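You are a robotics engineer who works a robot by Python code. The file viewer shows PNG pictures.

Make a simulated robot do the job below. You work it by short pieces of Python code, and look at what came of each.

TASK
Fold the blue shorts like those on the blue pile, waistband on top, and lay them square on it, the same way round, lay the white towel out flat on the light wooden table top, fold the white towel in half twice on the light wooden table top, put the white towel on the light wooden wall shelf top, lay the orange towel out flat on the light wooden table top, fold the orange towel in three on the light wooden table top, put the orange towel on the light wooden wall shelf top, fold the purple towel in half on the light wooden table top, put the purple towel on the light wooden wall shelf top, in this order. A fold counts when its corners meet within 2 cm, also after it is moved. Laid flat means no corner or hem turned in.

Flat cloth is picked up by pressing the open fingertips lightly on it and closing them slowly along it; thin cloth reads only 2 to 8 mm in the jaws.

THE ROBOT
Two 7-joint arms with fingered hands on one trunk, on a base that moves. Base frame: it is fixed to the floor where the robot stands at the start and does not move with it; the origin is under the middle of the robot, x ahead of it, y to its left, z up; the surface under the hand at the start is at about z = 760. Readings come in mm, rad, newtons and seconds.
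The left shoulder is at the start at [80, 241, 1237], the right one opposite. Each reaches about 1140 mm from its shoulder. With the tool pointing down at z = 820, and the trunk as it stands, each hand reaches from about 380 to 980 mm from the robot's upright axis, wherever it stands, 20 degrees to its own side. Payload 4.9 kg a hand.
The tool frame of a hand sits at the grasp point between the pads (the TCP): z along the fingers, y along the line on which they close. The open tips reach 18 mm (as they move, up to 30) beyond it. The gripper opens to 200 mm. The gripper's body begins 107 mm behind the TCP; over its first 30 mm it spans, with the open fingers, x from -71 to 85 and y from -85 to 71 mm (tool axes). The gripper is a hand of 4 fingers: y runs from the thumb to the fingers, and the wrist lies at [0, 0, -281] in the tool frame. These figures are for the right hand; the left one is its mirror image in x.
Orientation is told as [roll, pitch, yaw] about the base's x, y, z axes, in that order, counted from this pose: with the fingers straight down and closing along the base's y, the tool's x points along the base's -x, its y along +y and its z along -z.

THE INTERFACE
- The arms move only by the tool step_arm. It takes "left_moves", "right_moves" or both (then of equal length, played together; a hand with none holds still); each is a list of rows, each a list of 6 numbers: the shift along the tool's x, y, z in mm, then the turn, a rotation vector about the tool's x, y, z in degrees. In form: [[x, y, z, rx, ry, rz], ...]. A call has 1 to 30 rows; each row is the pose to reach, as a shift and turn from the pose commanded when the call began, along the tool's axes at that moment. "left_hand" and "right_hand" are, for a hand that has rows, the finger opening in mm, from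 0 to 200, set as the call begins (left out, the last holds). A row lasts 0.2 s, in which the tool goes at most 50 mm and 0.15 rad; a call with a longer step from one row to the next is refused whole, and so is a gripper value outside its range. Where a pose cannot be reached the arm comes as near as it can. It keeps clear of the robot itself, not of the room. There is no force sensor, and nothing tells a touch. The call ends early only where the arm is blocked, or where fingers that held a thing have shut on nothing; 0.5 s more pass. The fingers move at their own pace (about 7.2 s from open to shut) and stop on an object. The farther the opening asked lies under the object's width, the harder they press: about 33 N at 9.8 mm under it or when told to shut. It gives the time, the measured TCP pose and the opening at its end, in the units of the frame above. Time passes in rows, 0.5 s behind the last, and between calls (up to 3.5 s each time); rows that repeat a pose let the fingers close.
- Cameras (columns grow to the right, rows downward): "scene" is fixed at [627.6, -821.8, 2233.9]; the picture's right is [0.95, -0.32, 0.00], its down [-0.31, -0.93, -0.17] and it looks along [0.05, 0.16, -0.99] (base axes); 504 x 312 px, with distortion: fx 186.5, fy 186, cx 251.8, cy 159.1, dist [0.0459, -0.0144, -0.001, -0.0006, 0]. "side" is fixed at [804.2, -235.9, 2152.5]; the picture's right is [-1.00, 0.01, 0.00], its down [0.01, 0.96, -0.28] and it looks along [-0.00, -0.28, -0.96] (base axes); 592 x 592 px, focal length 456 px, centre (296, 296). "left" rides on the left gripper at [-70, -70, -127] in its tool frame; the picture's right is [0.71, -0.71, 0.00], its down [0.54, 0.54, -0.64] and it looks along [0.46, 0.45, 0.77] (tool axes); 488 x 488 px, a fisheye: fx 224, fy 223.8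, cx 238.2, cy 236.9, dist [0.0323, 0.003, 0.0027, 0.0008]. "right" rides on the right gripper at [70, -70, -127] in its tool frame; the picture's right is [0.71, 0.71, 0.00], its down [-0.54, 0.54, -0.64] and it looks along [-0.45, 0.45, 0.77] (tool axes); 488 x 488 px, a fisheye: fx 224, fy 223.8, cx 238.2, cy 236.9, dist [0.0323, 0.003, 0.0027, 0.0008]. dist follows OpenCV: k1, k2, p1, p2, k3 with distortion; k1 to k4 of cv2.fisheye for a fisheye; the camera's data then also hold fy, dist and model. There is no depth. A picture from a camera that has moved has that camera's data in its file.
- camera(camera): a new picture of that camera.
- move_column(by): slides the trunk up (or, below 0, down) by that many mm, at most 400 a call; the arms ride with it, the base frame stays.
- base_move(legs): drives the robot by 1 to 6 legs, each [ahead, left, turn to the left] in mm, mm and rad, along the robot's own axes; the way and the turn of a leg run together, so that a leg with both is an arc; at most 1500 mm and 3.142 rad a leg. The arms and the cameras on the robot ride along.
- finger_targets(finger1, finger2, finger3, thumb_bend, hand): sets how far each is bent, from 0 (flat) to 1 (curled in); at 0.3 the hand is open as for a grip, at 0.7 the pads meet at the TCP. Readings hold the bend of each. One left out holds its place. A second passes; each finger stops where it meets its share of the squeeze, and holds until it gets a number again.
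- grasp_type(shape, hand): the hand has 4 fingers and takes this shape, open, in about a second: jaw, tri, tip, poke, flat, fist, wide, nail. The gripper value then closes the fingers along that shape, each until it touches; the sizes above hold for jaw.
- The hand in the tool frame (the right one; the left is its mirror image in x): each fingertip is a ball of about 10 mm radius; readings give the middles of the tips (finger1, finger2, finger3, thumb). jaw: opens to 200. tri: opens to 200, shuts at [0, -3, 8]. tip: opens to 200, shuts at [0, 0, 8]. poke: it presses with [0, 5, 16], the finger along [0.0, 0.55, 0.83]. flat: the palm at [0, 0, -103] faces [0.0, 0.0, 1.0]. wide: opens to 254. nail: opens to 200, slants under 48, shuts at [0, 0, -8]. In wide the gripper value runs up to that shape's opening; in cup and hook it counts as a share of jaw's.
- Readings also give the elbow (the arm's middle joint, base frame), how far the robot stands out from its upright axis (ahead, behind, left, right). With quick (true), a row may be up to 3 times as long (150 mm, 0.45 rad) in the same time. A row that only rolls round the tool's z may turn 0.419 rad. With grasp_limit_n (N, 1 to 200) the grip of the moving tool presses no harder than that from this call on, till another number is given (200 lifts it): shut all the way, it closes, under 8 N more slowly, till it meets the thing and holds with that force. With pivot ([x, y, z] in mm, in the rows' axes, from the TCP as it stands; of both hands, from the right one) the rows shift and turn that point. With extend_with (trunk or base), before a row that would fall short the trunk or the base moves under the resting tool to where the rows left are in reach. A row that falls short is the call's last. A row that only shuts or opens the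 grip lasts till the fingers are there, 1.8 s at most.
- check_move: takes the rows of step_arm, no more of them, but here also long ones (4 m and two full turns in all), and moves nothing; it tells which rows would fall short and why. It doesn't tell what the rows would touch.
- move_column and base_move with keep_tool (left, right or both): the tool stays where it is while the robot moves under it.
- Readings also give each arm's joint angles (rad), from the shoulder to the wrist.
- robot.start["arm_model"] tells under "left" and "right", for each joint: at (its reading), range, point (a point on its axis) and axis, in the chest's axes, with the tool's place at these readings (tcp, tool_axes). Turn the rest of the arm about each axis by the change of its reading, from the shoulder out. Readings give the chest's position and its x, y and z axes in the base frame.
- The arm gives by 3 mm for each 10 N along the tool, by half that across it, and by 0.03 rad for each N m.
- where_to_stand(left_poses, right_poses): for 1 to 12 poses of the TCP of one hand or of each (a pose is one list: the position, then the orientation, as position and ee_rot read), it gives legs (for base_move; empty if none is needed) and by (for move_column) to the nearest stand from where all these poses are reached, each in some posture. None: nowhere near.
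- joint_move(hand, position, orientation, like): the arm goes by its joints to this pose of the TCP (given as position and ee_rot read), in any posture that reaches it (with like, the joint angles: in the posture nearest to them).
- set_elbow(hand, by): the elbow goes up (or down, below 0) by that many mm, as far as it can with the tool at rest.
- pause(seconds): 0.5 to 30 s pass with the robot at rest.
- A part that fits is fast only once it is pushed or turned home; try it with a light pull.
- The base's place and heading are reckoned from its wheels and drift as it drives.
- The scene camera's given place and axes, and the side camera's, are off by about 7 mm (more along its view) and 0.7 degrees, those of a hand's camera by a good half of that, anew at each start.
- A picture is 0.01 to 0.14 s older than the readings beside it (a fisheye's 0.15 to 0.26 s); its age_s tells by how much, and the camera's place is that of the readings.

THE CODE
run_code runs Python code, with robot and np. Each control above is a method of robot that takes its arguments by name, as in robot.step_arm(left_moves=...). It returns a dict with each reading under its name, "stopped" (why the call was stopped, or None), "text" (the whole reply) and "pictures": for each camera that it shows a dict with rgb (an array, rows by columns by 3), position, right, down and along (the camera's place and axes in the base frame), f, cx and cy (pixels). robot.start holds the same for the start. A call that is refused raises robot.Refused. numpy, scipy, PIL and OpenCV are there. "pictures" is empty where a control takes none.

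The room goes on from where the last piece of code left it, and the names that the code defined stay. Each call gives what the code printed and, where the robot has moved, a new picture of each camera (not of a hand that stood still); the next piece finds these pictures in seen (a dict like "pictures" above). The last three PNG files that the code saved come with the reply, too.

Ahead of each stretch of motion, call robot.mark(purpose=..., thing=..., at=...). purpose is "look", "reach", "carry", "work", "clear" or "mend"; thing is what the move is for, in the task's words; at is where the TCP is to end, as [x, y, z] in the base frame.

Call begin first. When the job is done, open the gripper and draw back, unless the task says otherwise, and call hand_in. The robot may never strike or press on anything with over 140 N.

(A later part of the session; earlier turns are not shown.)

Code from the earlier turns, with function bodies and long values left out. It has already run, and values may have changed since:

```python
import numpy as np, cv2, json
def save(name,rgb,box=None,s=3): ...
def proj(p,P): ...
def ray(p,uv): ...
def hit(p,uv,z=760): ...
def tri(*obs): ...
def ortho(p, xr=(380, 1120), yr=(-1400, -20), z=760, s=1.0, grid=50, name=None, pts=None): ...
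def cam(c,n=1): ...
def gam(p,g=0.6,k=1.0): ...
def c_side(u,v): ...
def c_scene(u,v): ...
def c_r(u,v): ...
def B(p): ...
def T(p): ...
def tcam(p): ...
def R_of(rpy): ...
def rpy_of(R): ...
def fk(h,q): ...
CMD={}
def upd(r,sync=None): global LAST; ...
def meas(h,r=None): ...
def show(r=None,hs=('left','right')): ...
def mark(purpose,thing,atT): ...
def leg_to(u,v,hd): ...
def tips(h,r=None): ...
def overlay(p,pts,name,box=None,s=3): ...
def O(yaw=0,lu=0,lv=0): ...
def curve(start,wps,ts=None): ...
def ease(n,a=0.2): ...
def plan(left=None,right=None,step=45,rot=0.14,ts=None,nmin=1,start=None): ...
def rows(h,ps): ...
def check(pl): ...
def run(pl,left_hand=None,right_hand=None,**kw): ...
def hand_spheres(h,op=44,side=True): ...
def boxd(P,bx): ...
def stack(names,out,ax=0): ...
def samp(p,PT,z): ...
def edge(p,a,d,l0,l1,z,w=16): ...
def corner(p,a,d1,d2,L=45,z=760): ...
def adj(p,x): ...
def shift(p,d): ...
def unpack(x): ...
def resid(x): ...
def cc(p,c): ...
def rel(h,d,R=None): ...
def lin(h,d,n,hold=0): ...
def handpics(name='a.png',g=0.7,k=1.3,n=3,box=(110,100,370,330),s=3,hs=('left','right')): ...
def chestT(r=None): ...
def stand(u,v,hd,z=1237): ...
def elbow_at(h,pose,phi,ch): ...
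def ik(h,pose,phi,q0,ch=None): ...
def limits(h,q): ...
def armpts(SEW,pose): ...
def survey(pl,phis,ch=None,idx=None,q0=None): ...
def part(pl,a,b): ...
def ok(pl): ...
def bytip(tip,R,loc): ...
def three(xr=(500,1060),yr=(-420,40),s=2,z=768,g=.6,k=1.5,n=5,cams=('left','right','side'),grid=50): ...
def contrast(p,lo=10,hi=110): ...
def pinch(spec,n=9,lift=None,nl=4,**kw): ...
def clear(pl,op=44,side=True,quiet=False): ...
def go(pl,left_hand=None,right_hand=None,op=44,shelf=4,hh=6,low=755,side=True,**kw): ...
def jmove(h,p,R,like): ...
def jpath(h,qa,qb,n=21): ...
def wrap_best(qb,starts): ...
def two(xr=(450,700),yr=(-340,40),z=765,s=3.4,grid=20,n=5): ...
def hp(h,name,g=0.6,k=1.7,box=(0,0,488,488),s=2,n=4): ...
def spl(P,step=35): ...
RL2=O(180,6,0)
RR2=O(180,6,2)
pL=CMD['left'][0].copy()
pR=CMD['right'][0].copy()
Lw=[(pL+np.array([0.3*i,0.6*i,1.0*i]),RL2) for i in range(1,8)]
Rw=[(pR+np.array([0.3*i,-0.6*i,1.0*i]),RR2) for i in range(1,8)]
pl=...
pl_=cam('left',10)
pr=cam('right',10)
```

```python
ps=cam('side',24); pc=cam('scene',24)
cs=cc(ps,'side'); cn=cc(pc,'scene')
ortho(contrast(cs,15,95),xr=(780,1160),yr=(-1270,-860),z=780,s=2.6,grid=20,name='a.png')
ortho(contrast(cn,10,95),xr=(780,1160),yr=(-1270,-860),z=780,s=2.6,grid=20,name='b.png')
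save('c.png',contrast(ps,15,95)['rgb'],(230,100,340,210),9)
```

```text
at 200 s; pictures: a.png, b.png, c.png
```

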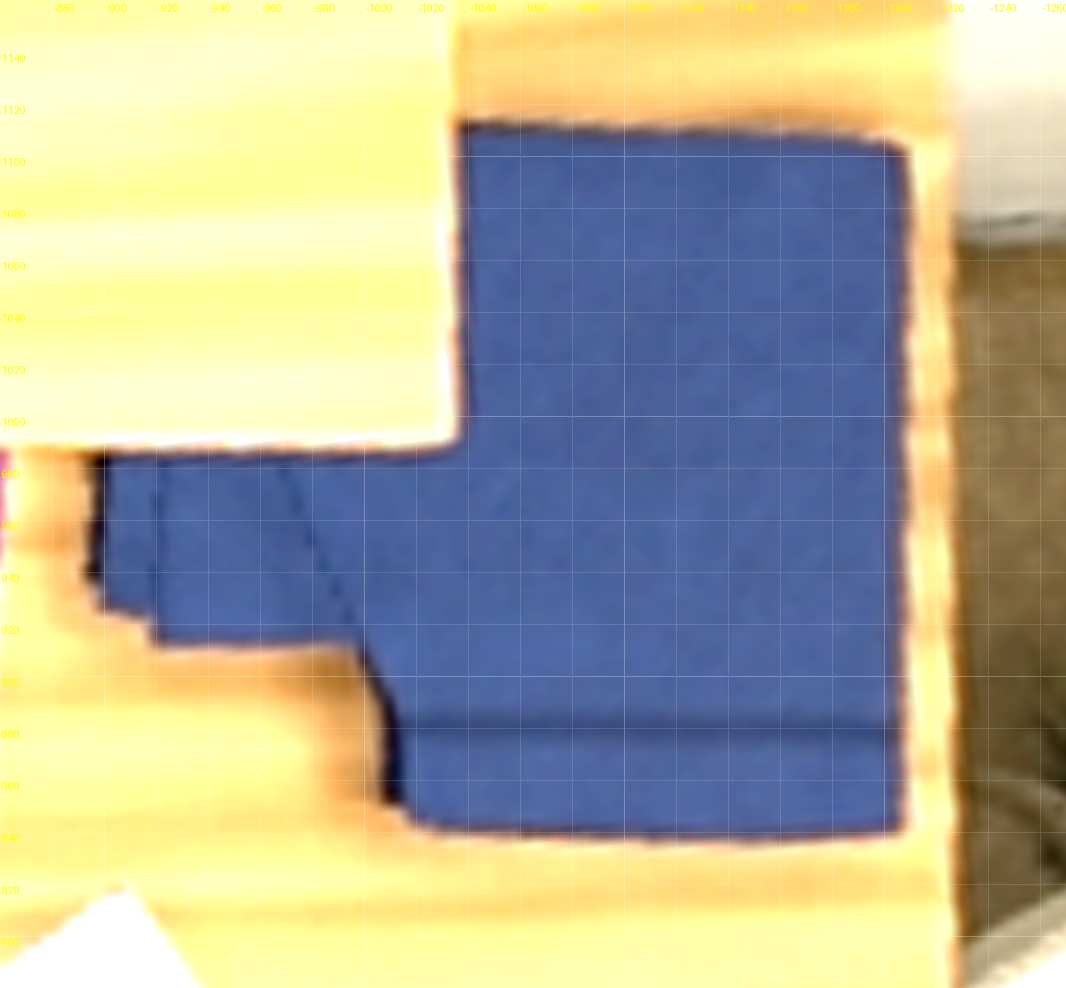

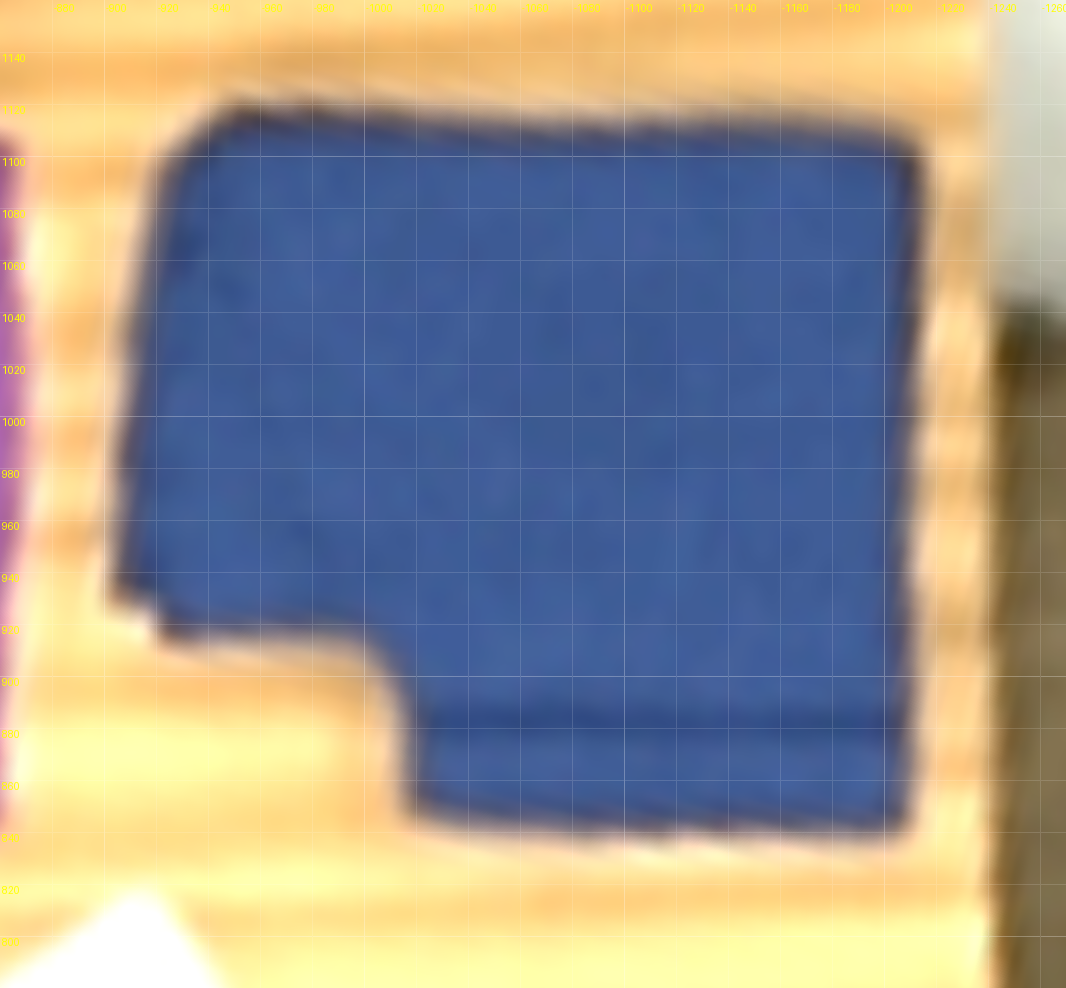

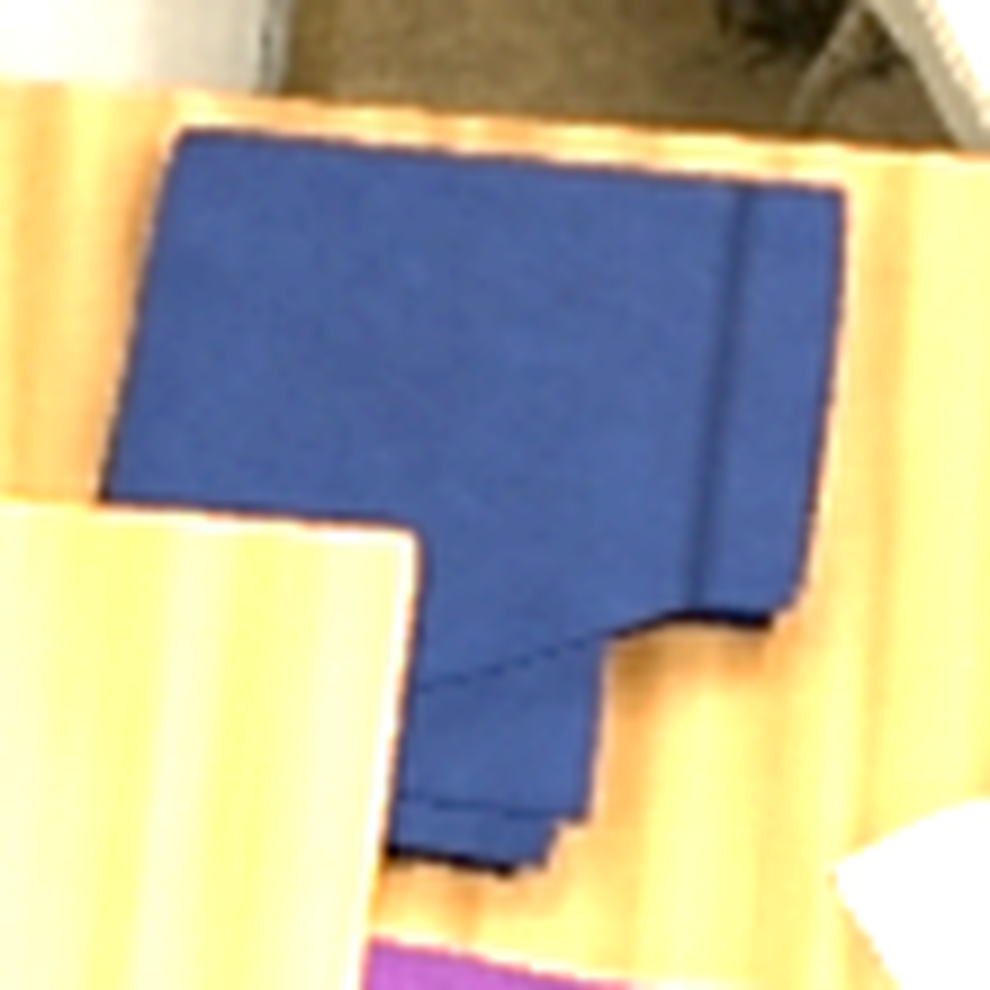

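```python
mark('reach','blue shorts',(803,-251,779))
R=O(99)
pl=plan(left=[((804,-138,812),R),((804,-140,790),R),((804,-140,779),R)],right=[((802,-364,812),R),((802,-362,790),R),((802,-362,779),R)],step=22)
go(pl,op=62,hh=4)
show()
```

```text
rows 7 lshelf=96@0 lwall=316@6 llow=761@6 rshelf=81@0 rwall=296@6 rlow=761@6 hh=16@5
t 202.0 base T [   4. -175.] -0.1 chest z 1244.2
left: T [ 802.3 -139.7  781.9] rpy [ 0.   0.  99.1] open 62.4 elbow [ 520.  153. 1166.] q [ 0.3   1.41 -1.76  1.18  1.49 -1.33 -2.07] err [-1.7  0.3  2.9]
   tips [[-146.0, -0.6, -13.2], [0.3, 39.8, 8.4], [146.2, 0.2, -13.1], [0.6, -40.2, 8.1]] [0.0, 0.58, 0.0, 0.57]
right: T [ 800.9 -361.4  781.9] rpy [ 0.   0.1 98.9] open 63.4 elbow [ 486. -611. 1184.] q [ 0.54  1.46 -1.83  1.3  -1.62  1.28  0.63] err [-1.1  0.6  2.9]
   tips [[146.1, -0.7, -13.0], [0.2, 39.7, 7.7], [-145.7, 0.2, -12.3], [-0.1, -40.7, 7.6]] [0.0, 0.58, 0.0, 0.57]
at 202 s; pictures: scene, right, left, side
```

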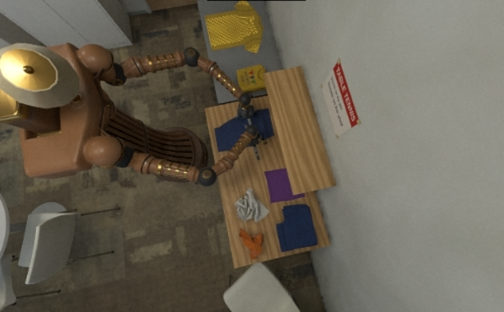

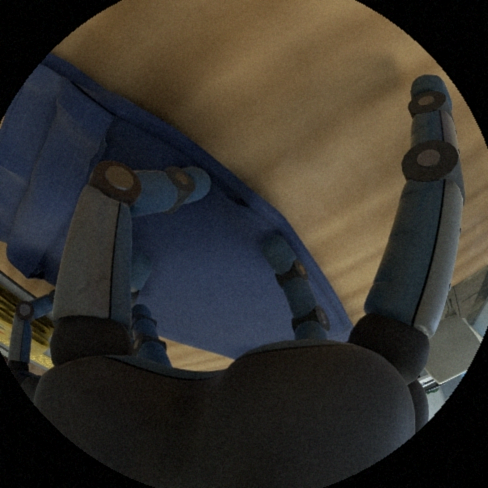

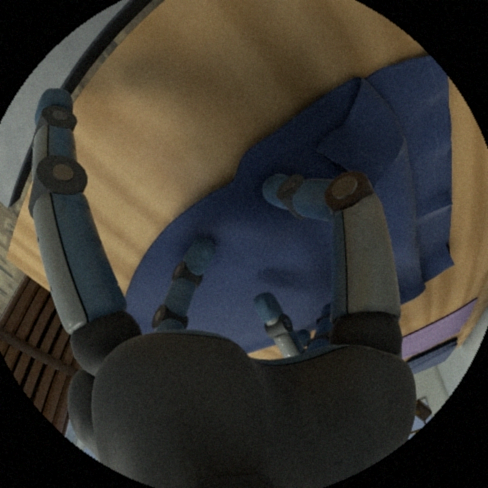

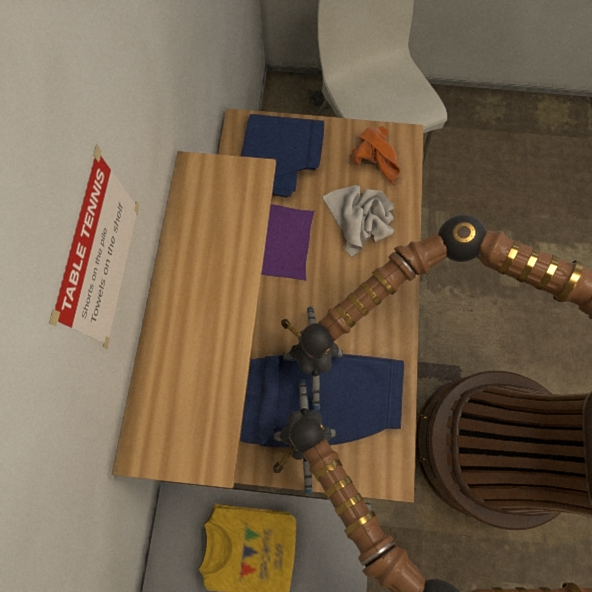

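```python
mark('work','blue shorts',(803,-251,825))
pinch({'left':(0.6,0.6,0),'right':(0.6,-0.6,0)},n=13,lift=(0,0,45),nl=4)
show()
a=hp('left','a.png',box=(60,20,470,380),s=2); b=hp('right','b.png',box=(0,20,410,380),s=2)
ps=cam('side',6); cs=cc(ps,'side'); ortho(gam(cs,.55,1.6),xr=(480,1040),yr=(-440,-50),z=770,s=1.7,name='c.png')
```

```text
t 208.7 base T [   4. -175.] -0.1 chest z 1243.8
left: T [ 804.5 -139.5  824.1] rpy [ 0.1 -0.1 99.1] open 14.1 elbow [ 522.  160. 1189.] q [ 0.31  1.46 -1.73  1.22  1.52 -1.38 -2.05] err [-0.1 -0.1  0.1]
   tips [[-116.4, 0.2, 7.8], [1.7, 13.6, 3.8], [116.4, -0.2, 6.2], [0.0, -8.4, 5.6]] [0.26, 0.7, 0.26, 0.69]
right: T [ 801.6 -361.9  824.9] rpy [ 0.   0.1 98.9] open 13.1 elbow [ 485. -619. 1209.] q [ 0.56  1.51 -1.8   1.35 -1.58  1.33  0.64] err [-1.   0.7  0.9]
   tips [[114.6, 0.8, 5.8], [1.8, 15.2, 5.0], [-115.9, 1.3, 5.2], [-0.4, -8.3, 6.6]] [0.26, 0.69, 0.26, 0.68]
at 209 s; pictures: scene, right, left, side, a.png, b.png, c.png
```

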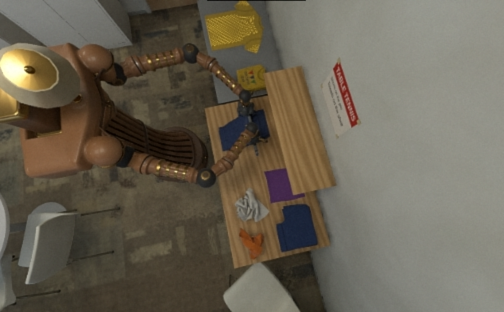

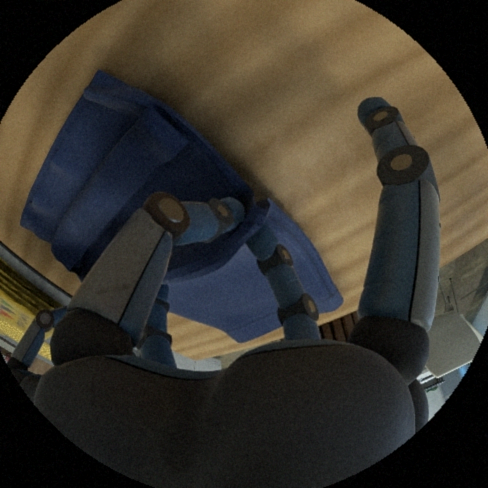

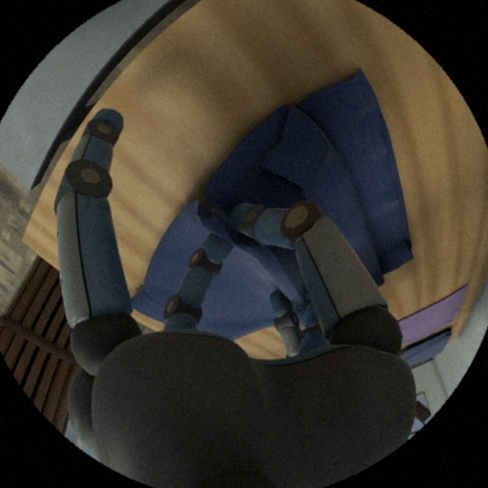

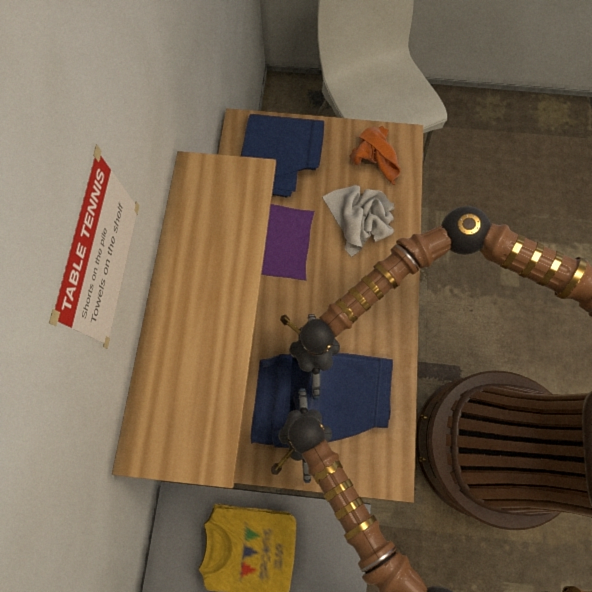

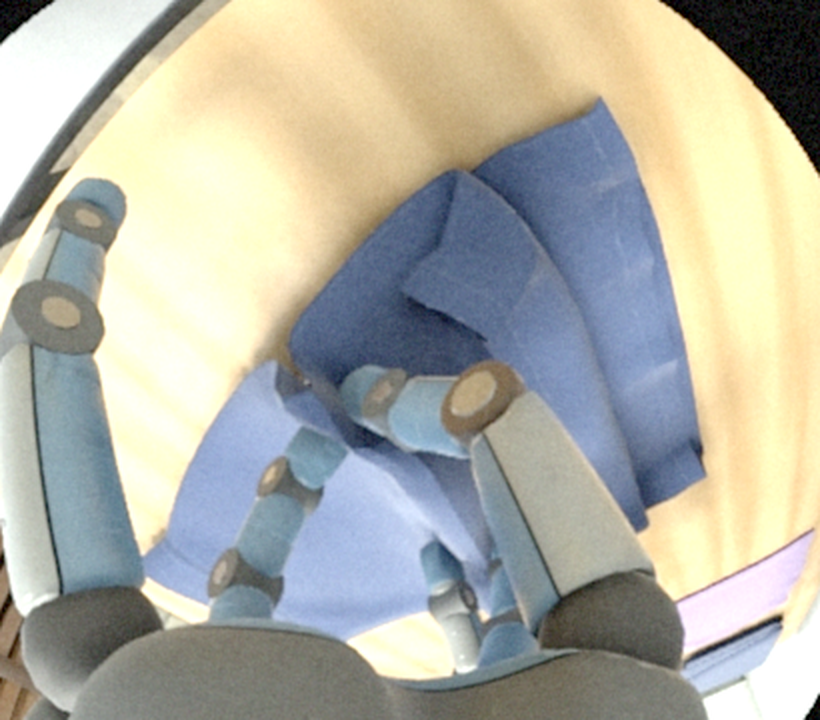

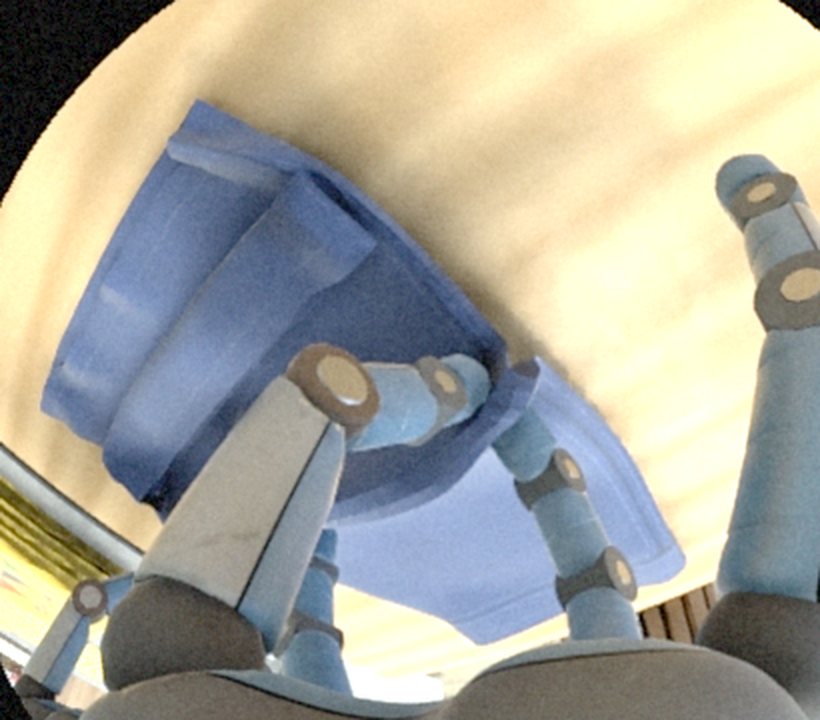

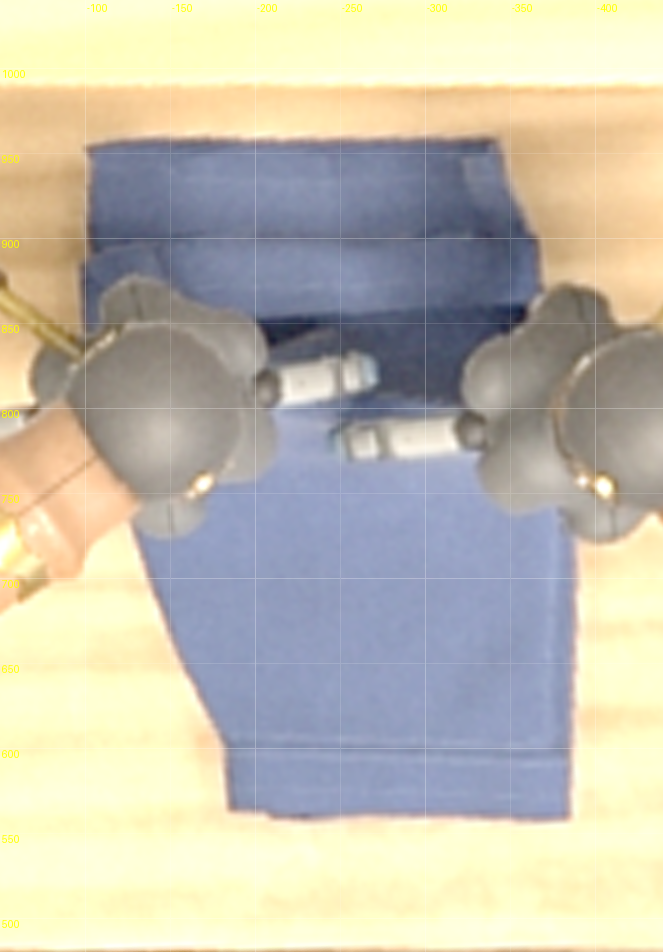

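```python
ps=cam('side',30); cs=cc(ps,'side')
ortho(contrast(cs,15,130),xr=(530,760),yr=(-410,-110),z=772,s=3.4,grid=20,name='a.png')
pr=cam('right',12); pl_=cam('left',12)
save('b.png',contrast(pr,10,100)['rgb'],(190,170,360,360),6)
save('c.png',contrast(pl_,10,100)['rgb'],(110,150,300,350),5)
```

```text
at 209 s; pictures: a.png, b.png, c.png
```

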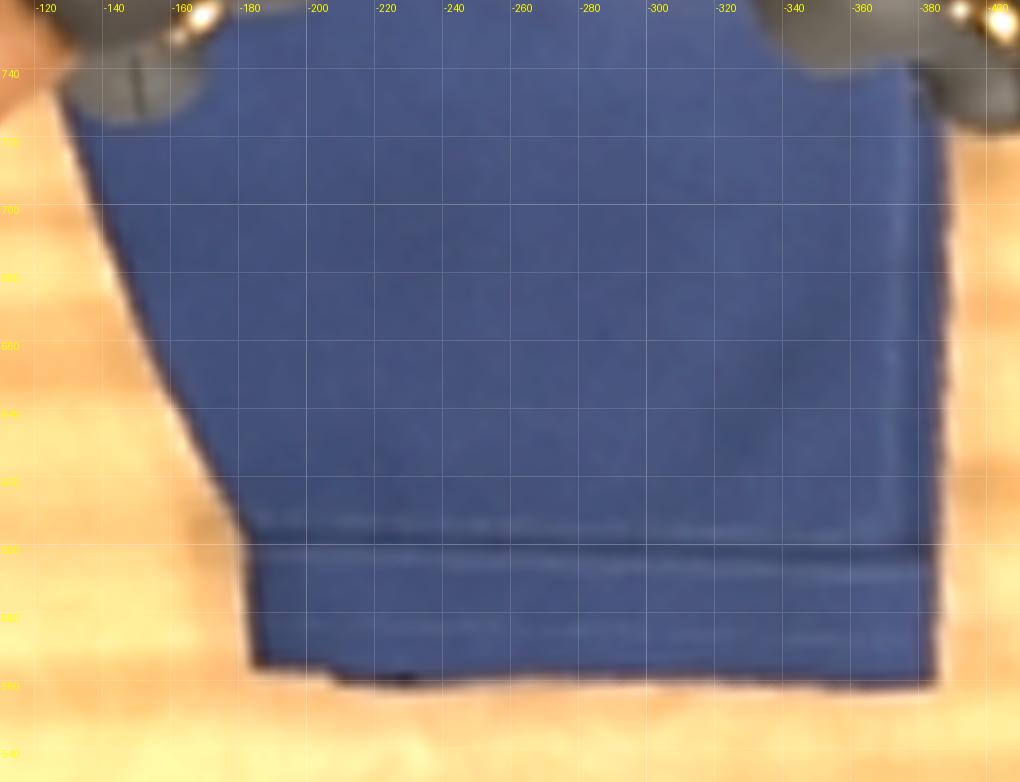

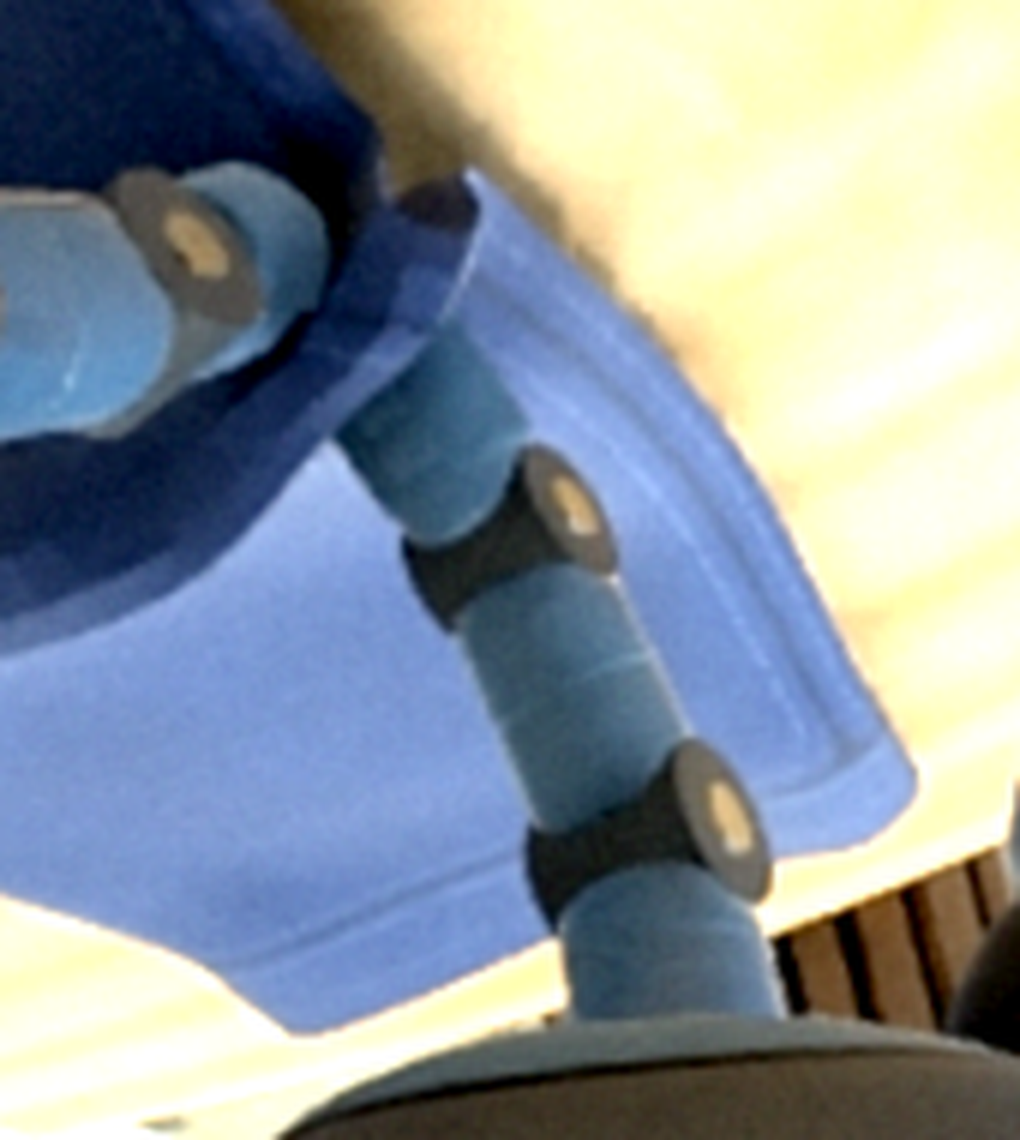

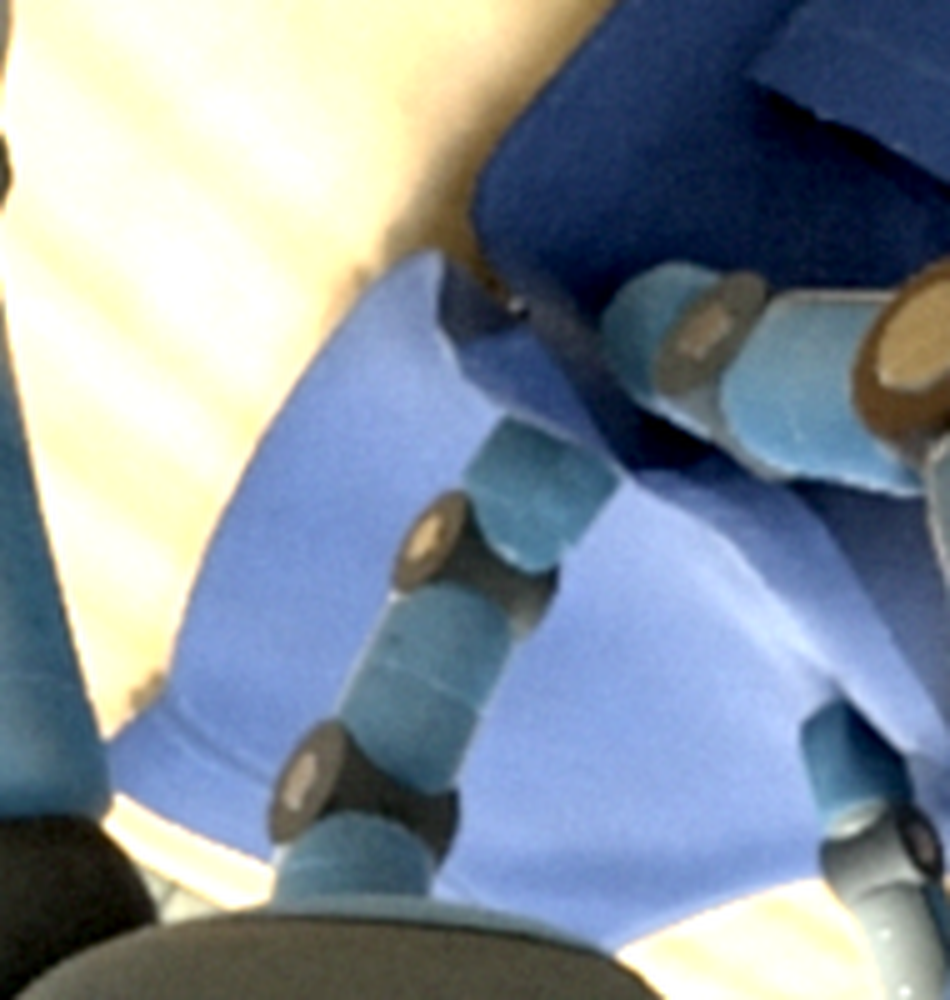

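```python
mark('mend','blue shorts',(803,-251,781))
R=O(99)
pl=plan(left=[((804,-139.5,781.5),R)],right=[((802,-362.5,781.5),R)],step=12)
go(pl,hh=2)
pl=plan(left=[((804,-139.5,780.5),R)],right=[((802,-362.5,780.5),R)],nmin=13)
go(pl,left_hand=76,right_hand=76,op=76,hh=2)
show()
three(xr=(480,1040),yr=(-440,-50),s=1.7,z=768,g=0.55,k=1.6,cams=('left','right','side'))
```

```text
rows 5 lshelf=97@0 lwall=315@0 llow=764@4 rshelf=99@0 rwall=295@0 rlow=764@4 hh=17@4
rows 13 lshelf=101@0 lwall=316@12 llow=762@12 rshelf=103@0 rwall=296@12 rlow=762@12 hh=17@12
t 213.9 base T [   4. -175.] -0.1 chest z 1244.9
left: T [ 803.9 -139.5  782.5] rpy [-0.  -0.1 99.2] open 75.5 elbow [ 520.  153. 1167.] q [ 0.3   1.41 -1.76  1.18  1.49 -1.33 -2.07] err [-0.1 -0.   2. ]
   tips [[-144.8, -0.2, -11.7], [0.6, 47.6, 8.3], [146.4, -0.4, -13.4], [-0.2, -48.2, 8.4]] [0.0, 0.55, 0.0, 0.55]
right: T [ 801.3 -361.8  782.7] rpy [ 0.   0.1 98.9] open 76.5 elbow [ 486. -611. 1185.] q [ 0.54  1.46 -1.84  1.31 -1.61  1.28  0.63] err [-0.7  0.7  2.2]
   tips [[146.0, 0.3, -13.3], [0.7, 48.0, 8.2], [-146.2, -0.5, -12.7], [-0.1, -48.0, 7.7]] [0.0, 0.55, 0.0, 0.55]
at 214 s; pictures: scene, right, left, side, a.png, b.png, c.png
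```

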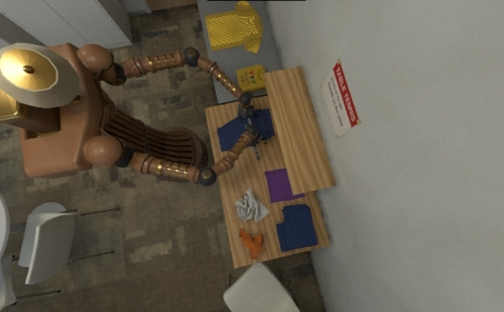

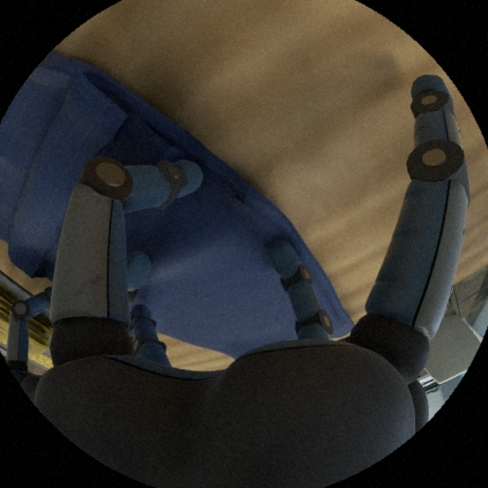

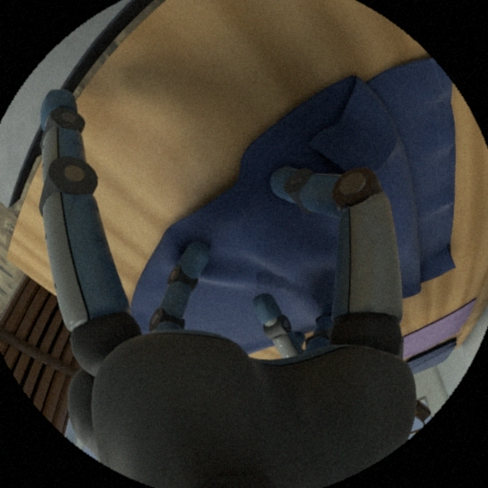

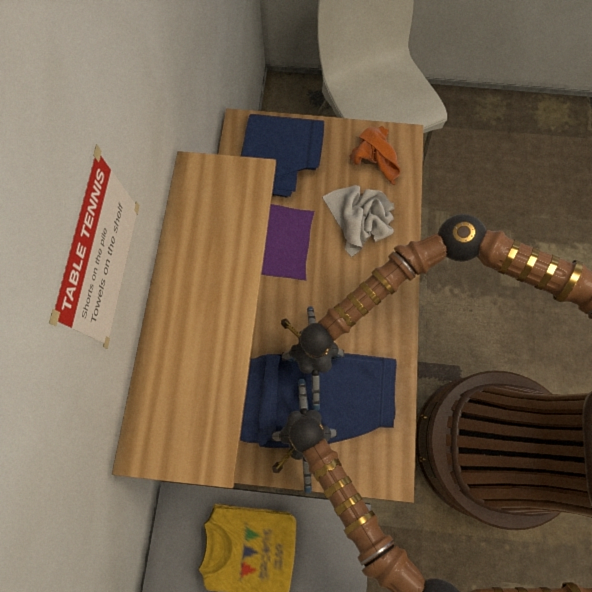

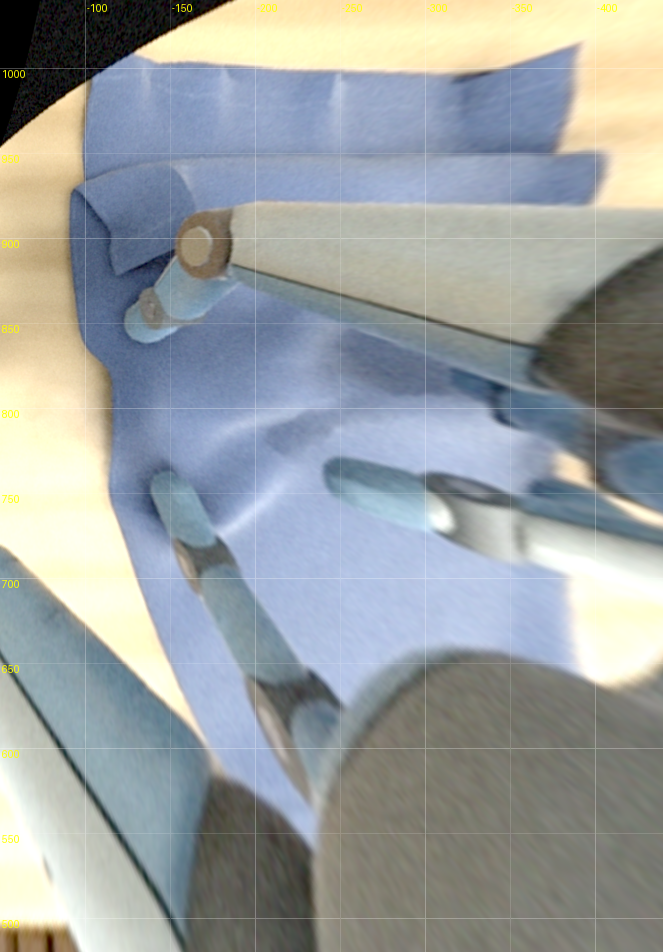

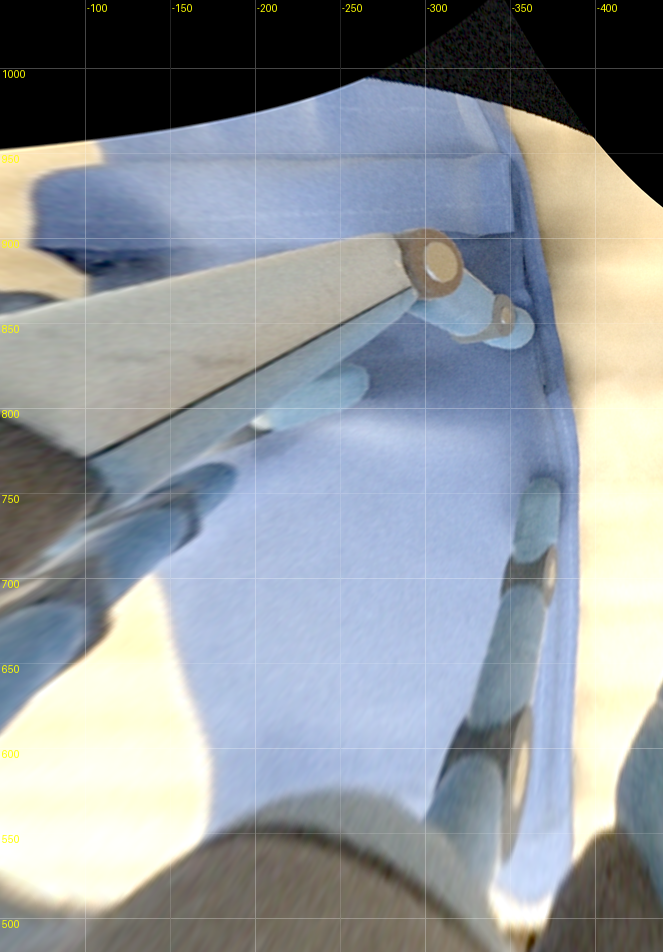

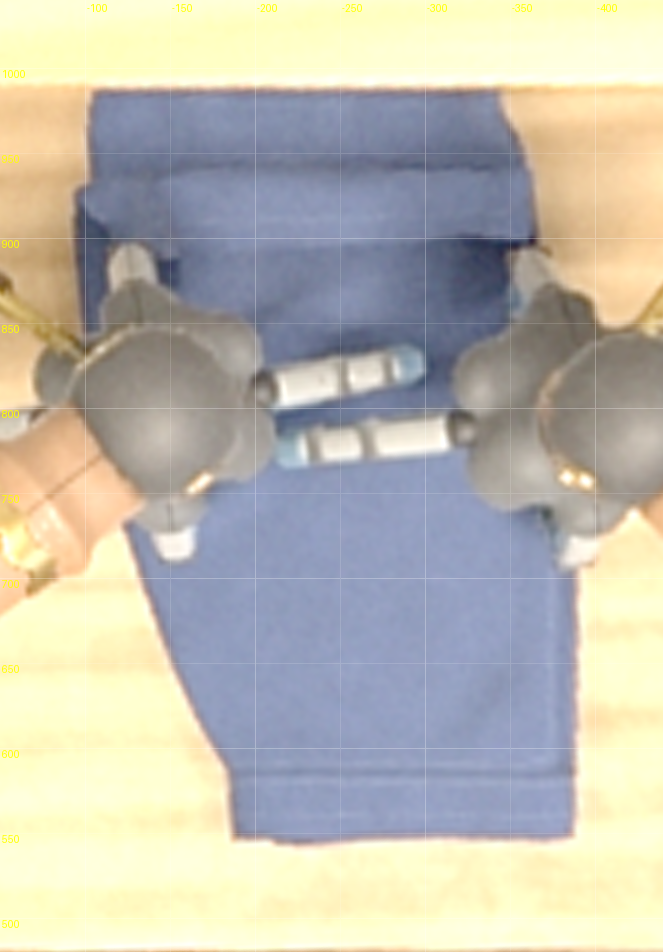

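```python
mark('mend','blue shorts',(802,-375,783))
def snap(n=16):
    ps=cam('side',n); cs=cc(ps,'side'); return cs
S0=snap()
pl=plan(left=[((804,-139.5,800),R),((804,-139,812),R),((804,-138,818),R),((804,-137.5,820),R),((804,-137,821),R),((804,-137,822),R)],
        right=[((802,-362.5,783.2),R),((802,-363,783.4),R),((802,-366,783.4),R),((802,-369,783.4),R),((802,-372,783.4),R),((802,-375,783.4),R)],step=20)
go(pl,op=76,hh=2)
show()
S1=snap()
ortho(contrast(S0,15,130),xr=(520,1000),yr=(-430,-70),z=772,s=2,grid=20,name='a.png')
ortho(contrast(S1,15,130),xr=(520,1000),yr=(-430,-70),z=772,s=2,grid=20,name='b.png')
pr=cam('right',10); save('c.png',contrast(pr,10,100)['rgb'],(100,80,380,360),4)
```

```text
rows 3 lshelf=98@1 lwall=316@2 llow=775@0 rshelf=103@2 rwall=296@2 rlow=765@0 hh=15@0
t 214.8 base T [   4. -175.] -0.1 chest z 1244.8
left: T [ 803.5 -136.3  822.6] rpy [ 0.  -0.1 99.1] open 76.2 elbow [ 521.  164. 1186.] q [ 0.32  1.45 -1.72  1.23  1.5  -1.39 -2.05] err [-0.5  0.7  0.6]
   tips [[-144.8, -0.2, -11.7], [-1.2, 49.4, 7.9], [146.4, -0.4, -13.4], [-0.2, -48.2, 8.4]] [0.0, 0.54, 0.0, 0.55]
right: T [ 801.  -374.1  784.8] rpy [ 0.   0.1 98.9] open 76.5 elbow [ 482. -619. 1188.] q [ 0.56  1.47 -1.84  1.31 -1.61  1.28  0.62] err [-1.   0.9  1.4]
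   tips [[146.0, 0.3, -13.3], [0.4, 48.2, 8.3], [-146.2, -0.5, -12.7], [-0.1, -48.0, 7.7]] [0.0, 0.54, 0.0, 0.55]
at 215 s; pictures: scene, right, left, side, a.png, b.png, c.png
```

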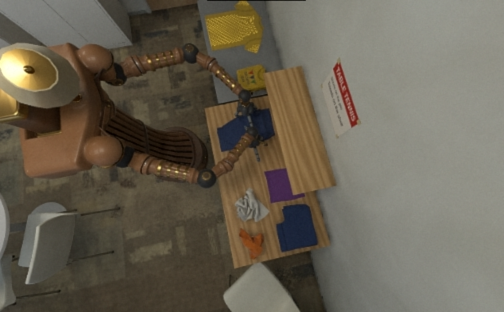

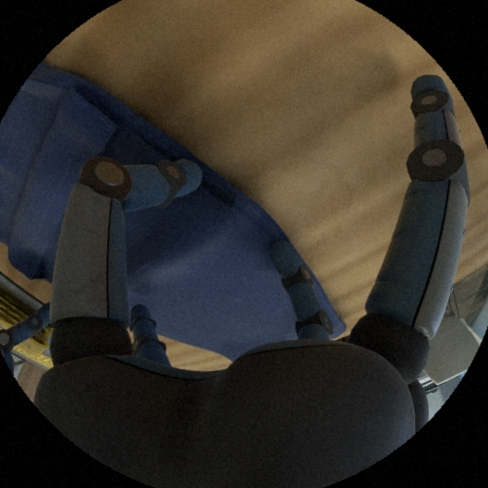

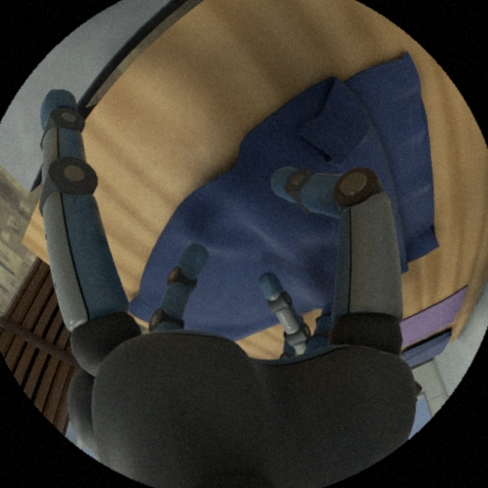

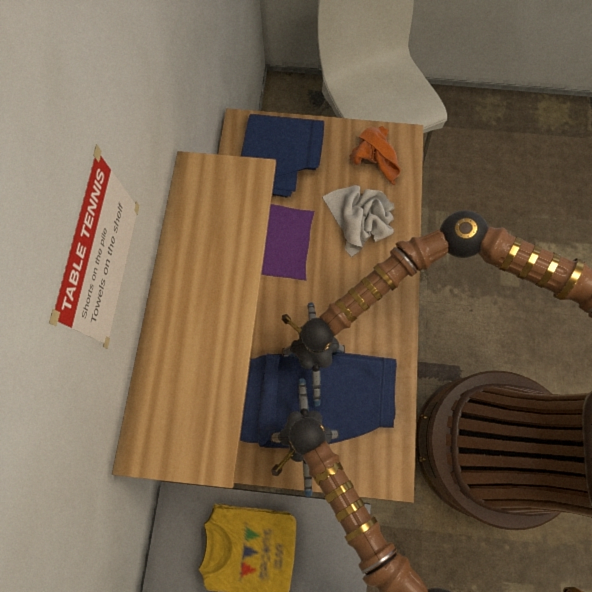

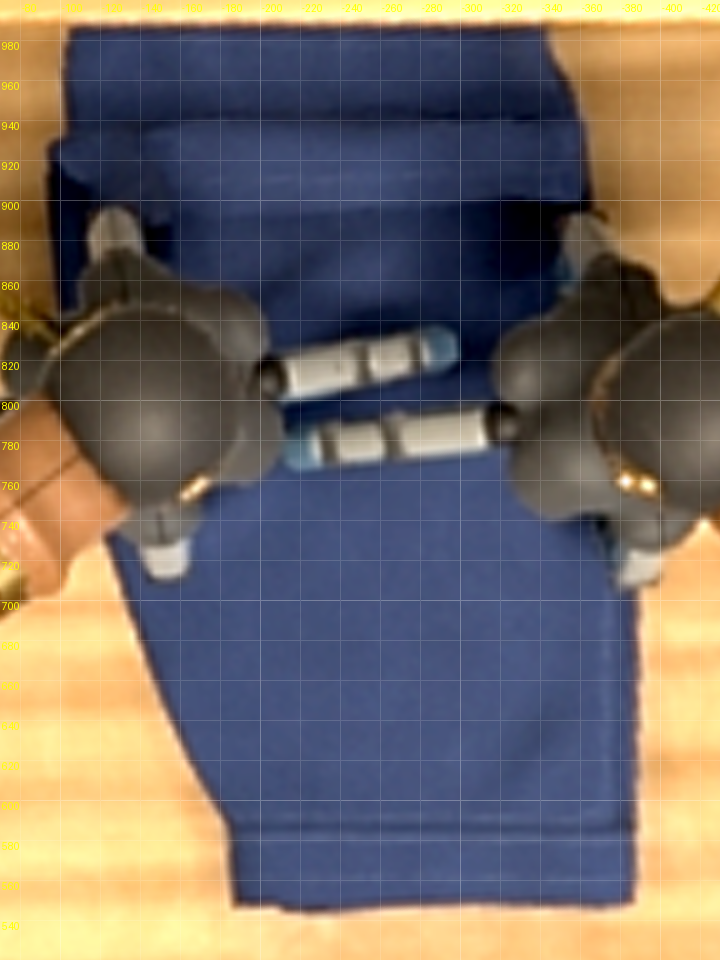

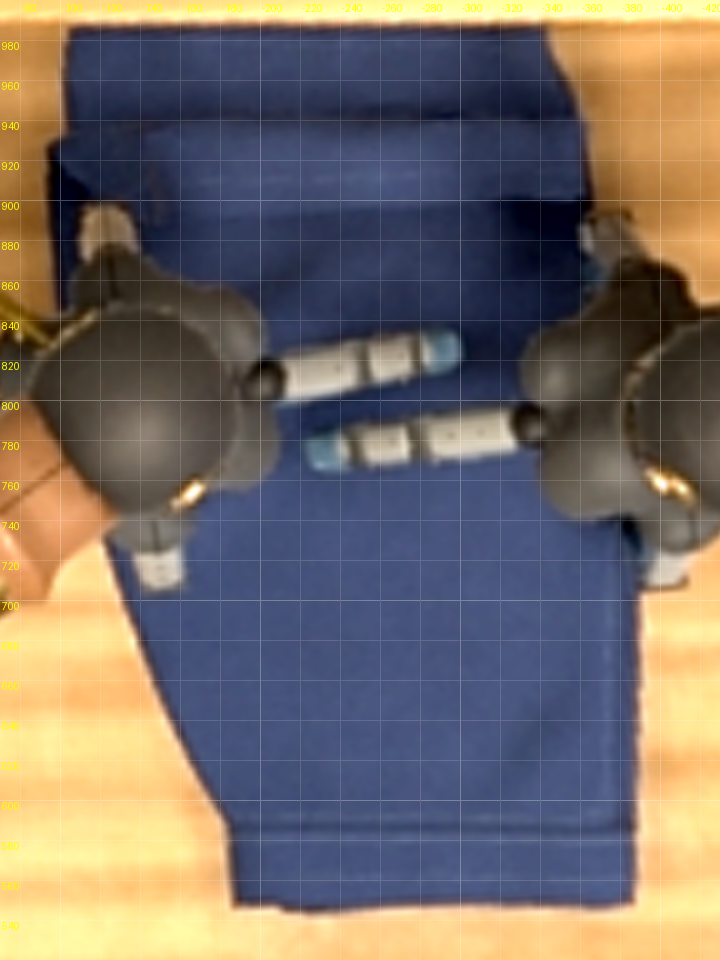

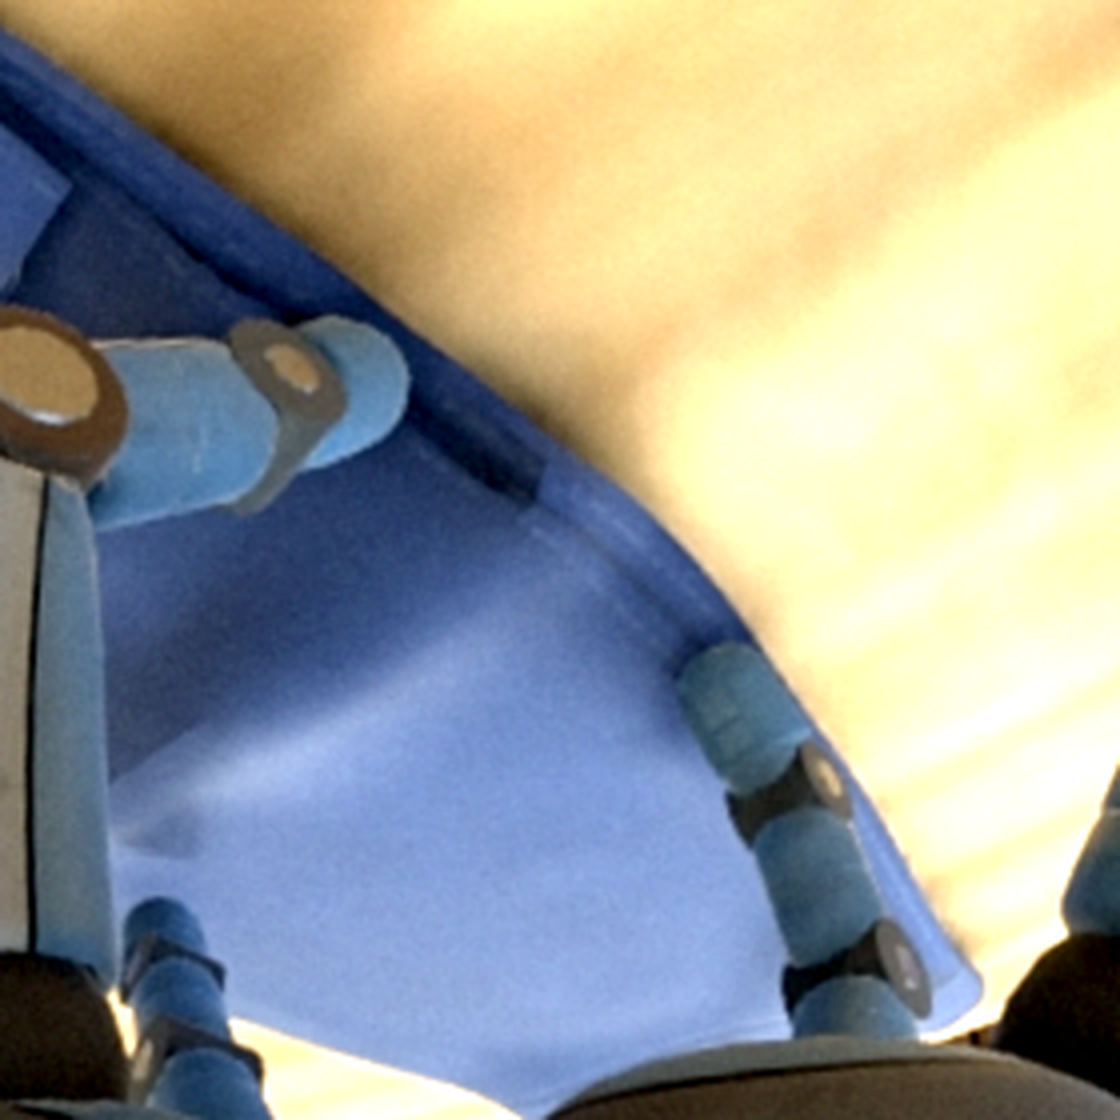

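```python
def rows(h,pts,R):
    # one row per point, no resampling
    return {h:[(np.array(p,float),R) for p in pts]}
x=plan(right=[((802,-370,790),R)])
print(type(x), x if not isinstance(x,dict) else {k:(type(v),len(v)) for k,v in x.items()})
print(x['right'][0] if isinstance(x,dict) else '')
```

```text
<class 'dict'> {'right': (<class 'list'>, 1)}
(array([ 802., -370.,  790.]), array([[ 0.15643447, -0.98768834,  0.        ],
       [-0.98768834, -0.15643447, -0.        ],
       [ 0.        ,  0.        , -1.        ]]))
at 215 s; pictures: none, as the robot has not moved
```

```python
mark('mend','blue shorts',(790,-358,782))
pts=[(801,-374,794),(796,-360,802),(791,-346,800),(790,-344,790),(790,-344,781.8),(790,-344.5,781.6),(790,-348,781.6),(790,-352,781.6),(790,-355,781.6),(790,-358,781.6)]
pl=rows('right',pts,R)
go(pl,op=76,hh=0)
show()
S1=snap()
ortho(contrast(S1,15,130),xr=(520,1000),yr=(-430,-70),z=772,s=2,grid=20,name='b.png')
pr=cam('right',10); save('c.png',contrast(pr,10,100)['rgb'],(100,80,380,360),4)
```

```text
rows 10 rshelf=102@0 rwall=297@0 rlow=764@9 hh=19@0
Traceback (most recent call last):
  File "code82", line 4, in <module>
    go(pl,op=76,hh=0)
    ~~^^^^^^^^^^^^^^^
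  File "code47", line 20, in go
    if not ok(pl): raise RuntimeError('reach')
           ~~^^^^
  File "code19", line 4, in ok
    r=robot.check_move(**{h+'_moves':rows(h,[ps[i] for i in idx]) for h,ps in pl.items()})
                                     ~~~~^^^^^^^^^^^^^^^^^^^^^^^^
TypeError: rows() missing 1 required positional argument: 'R'
at 215 s; pictures: none, as the robot has not moved
```

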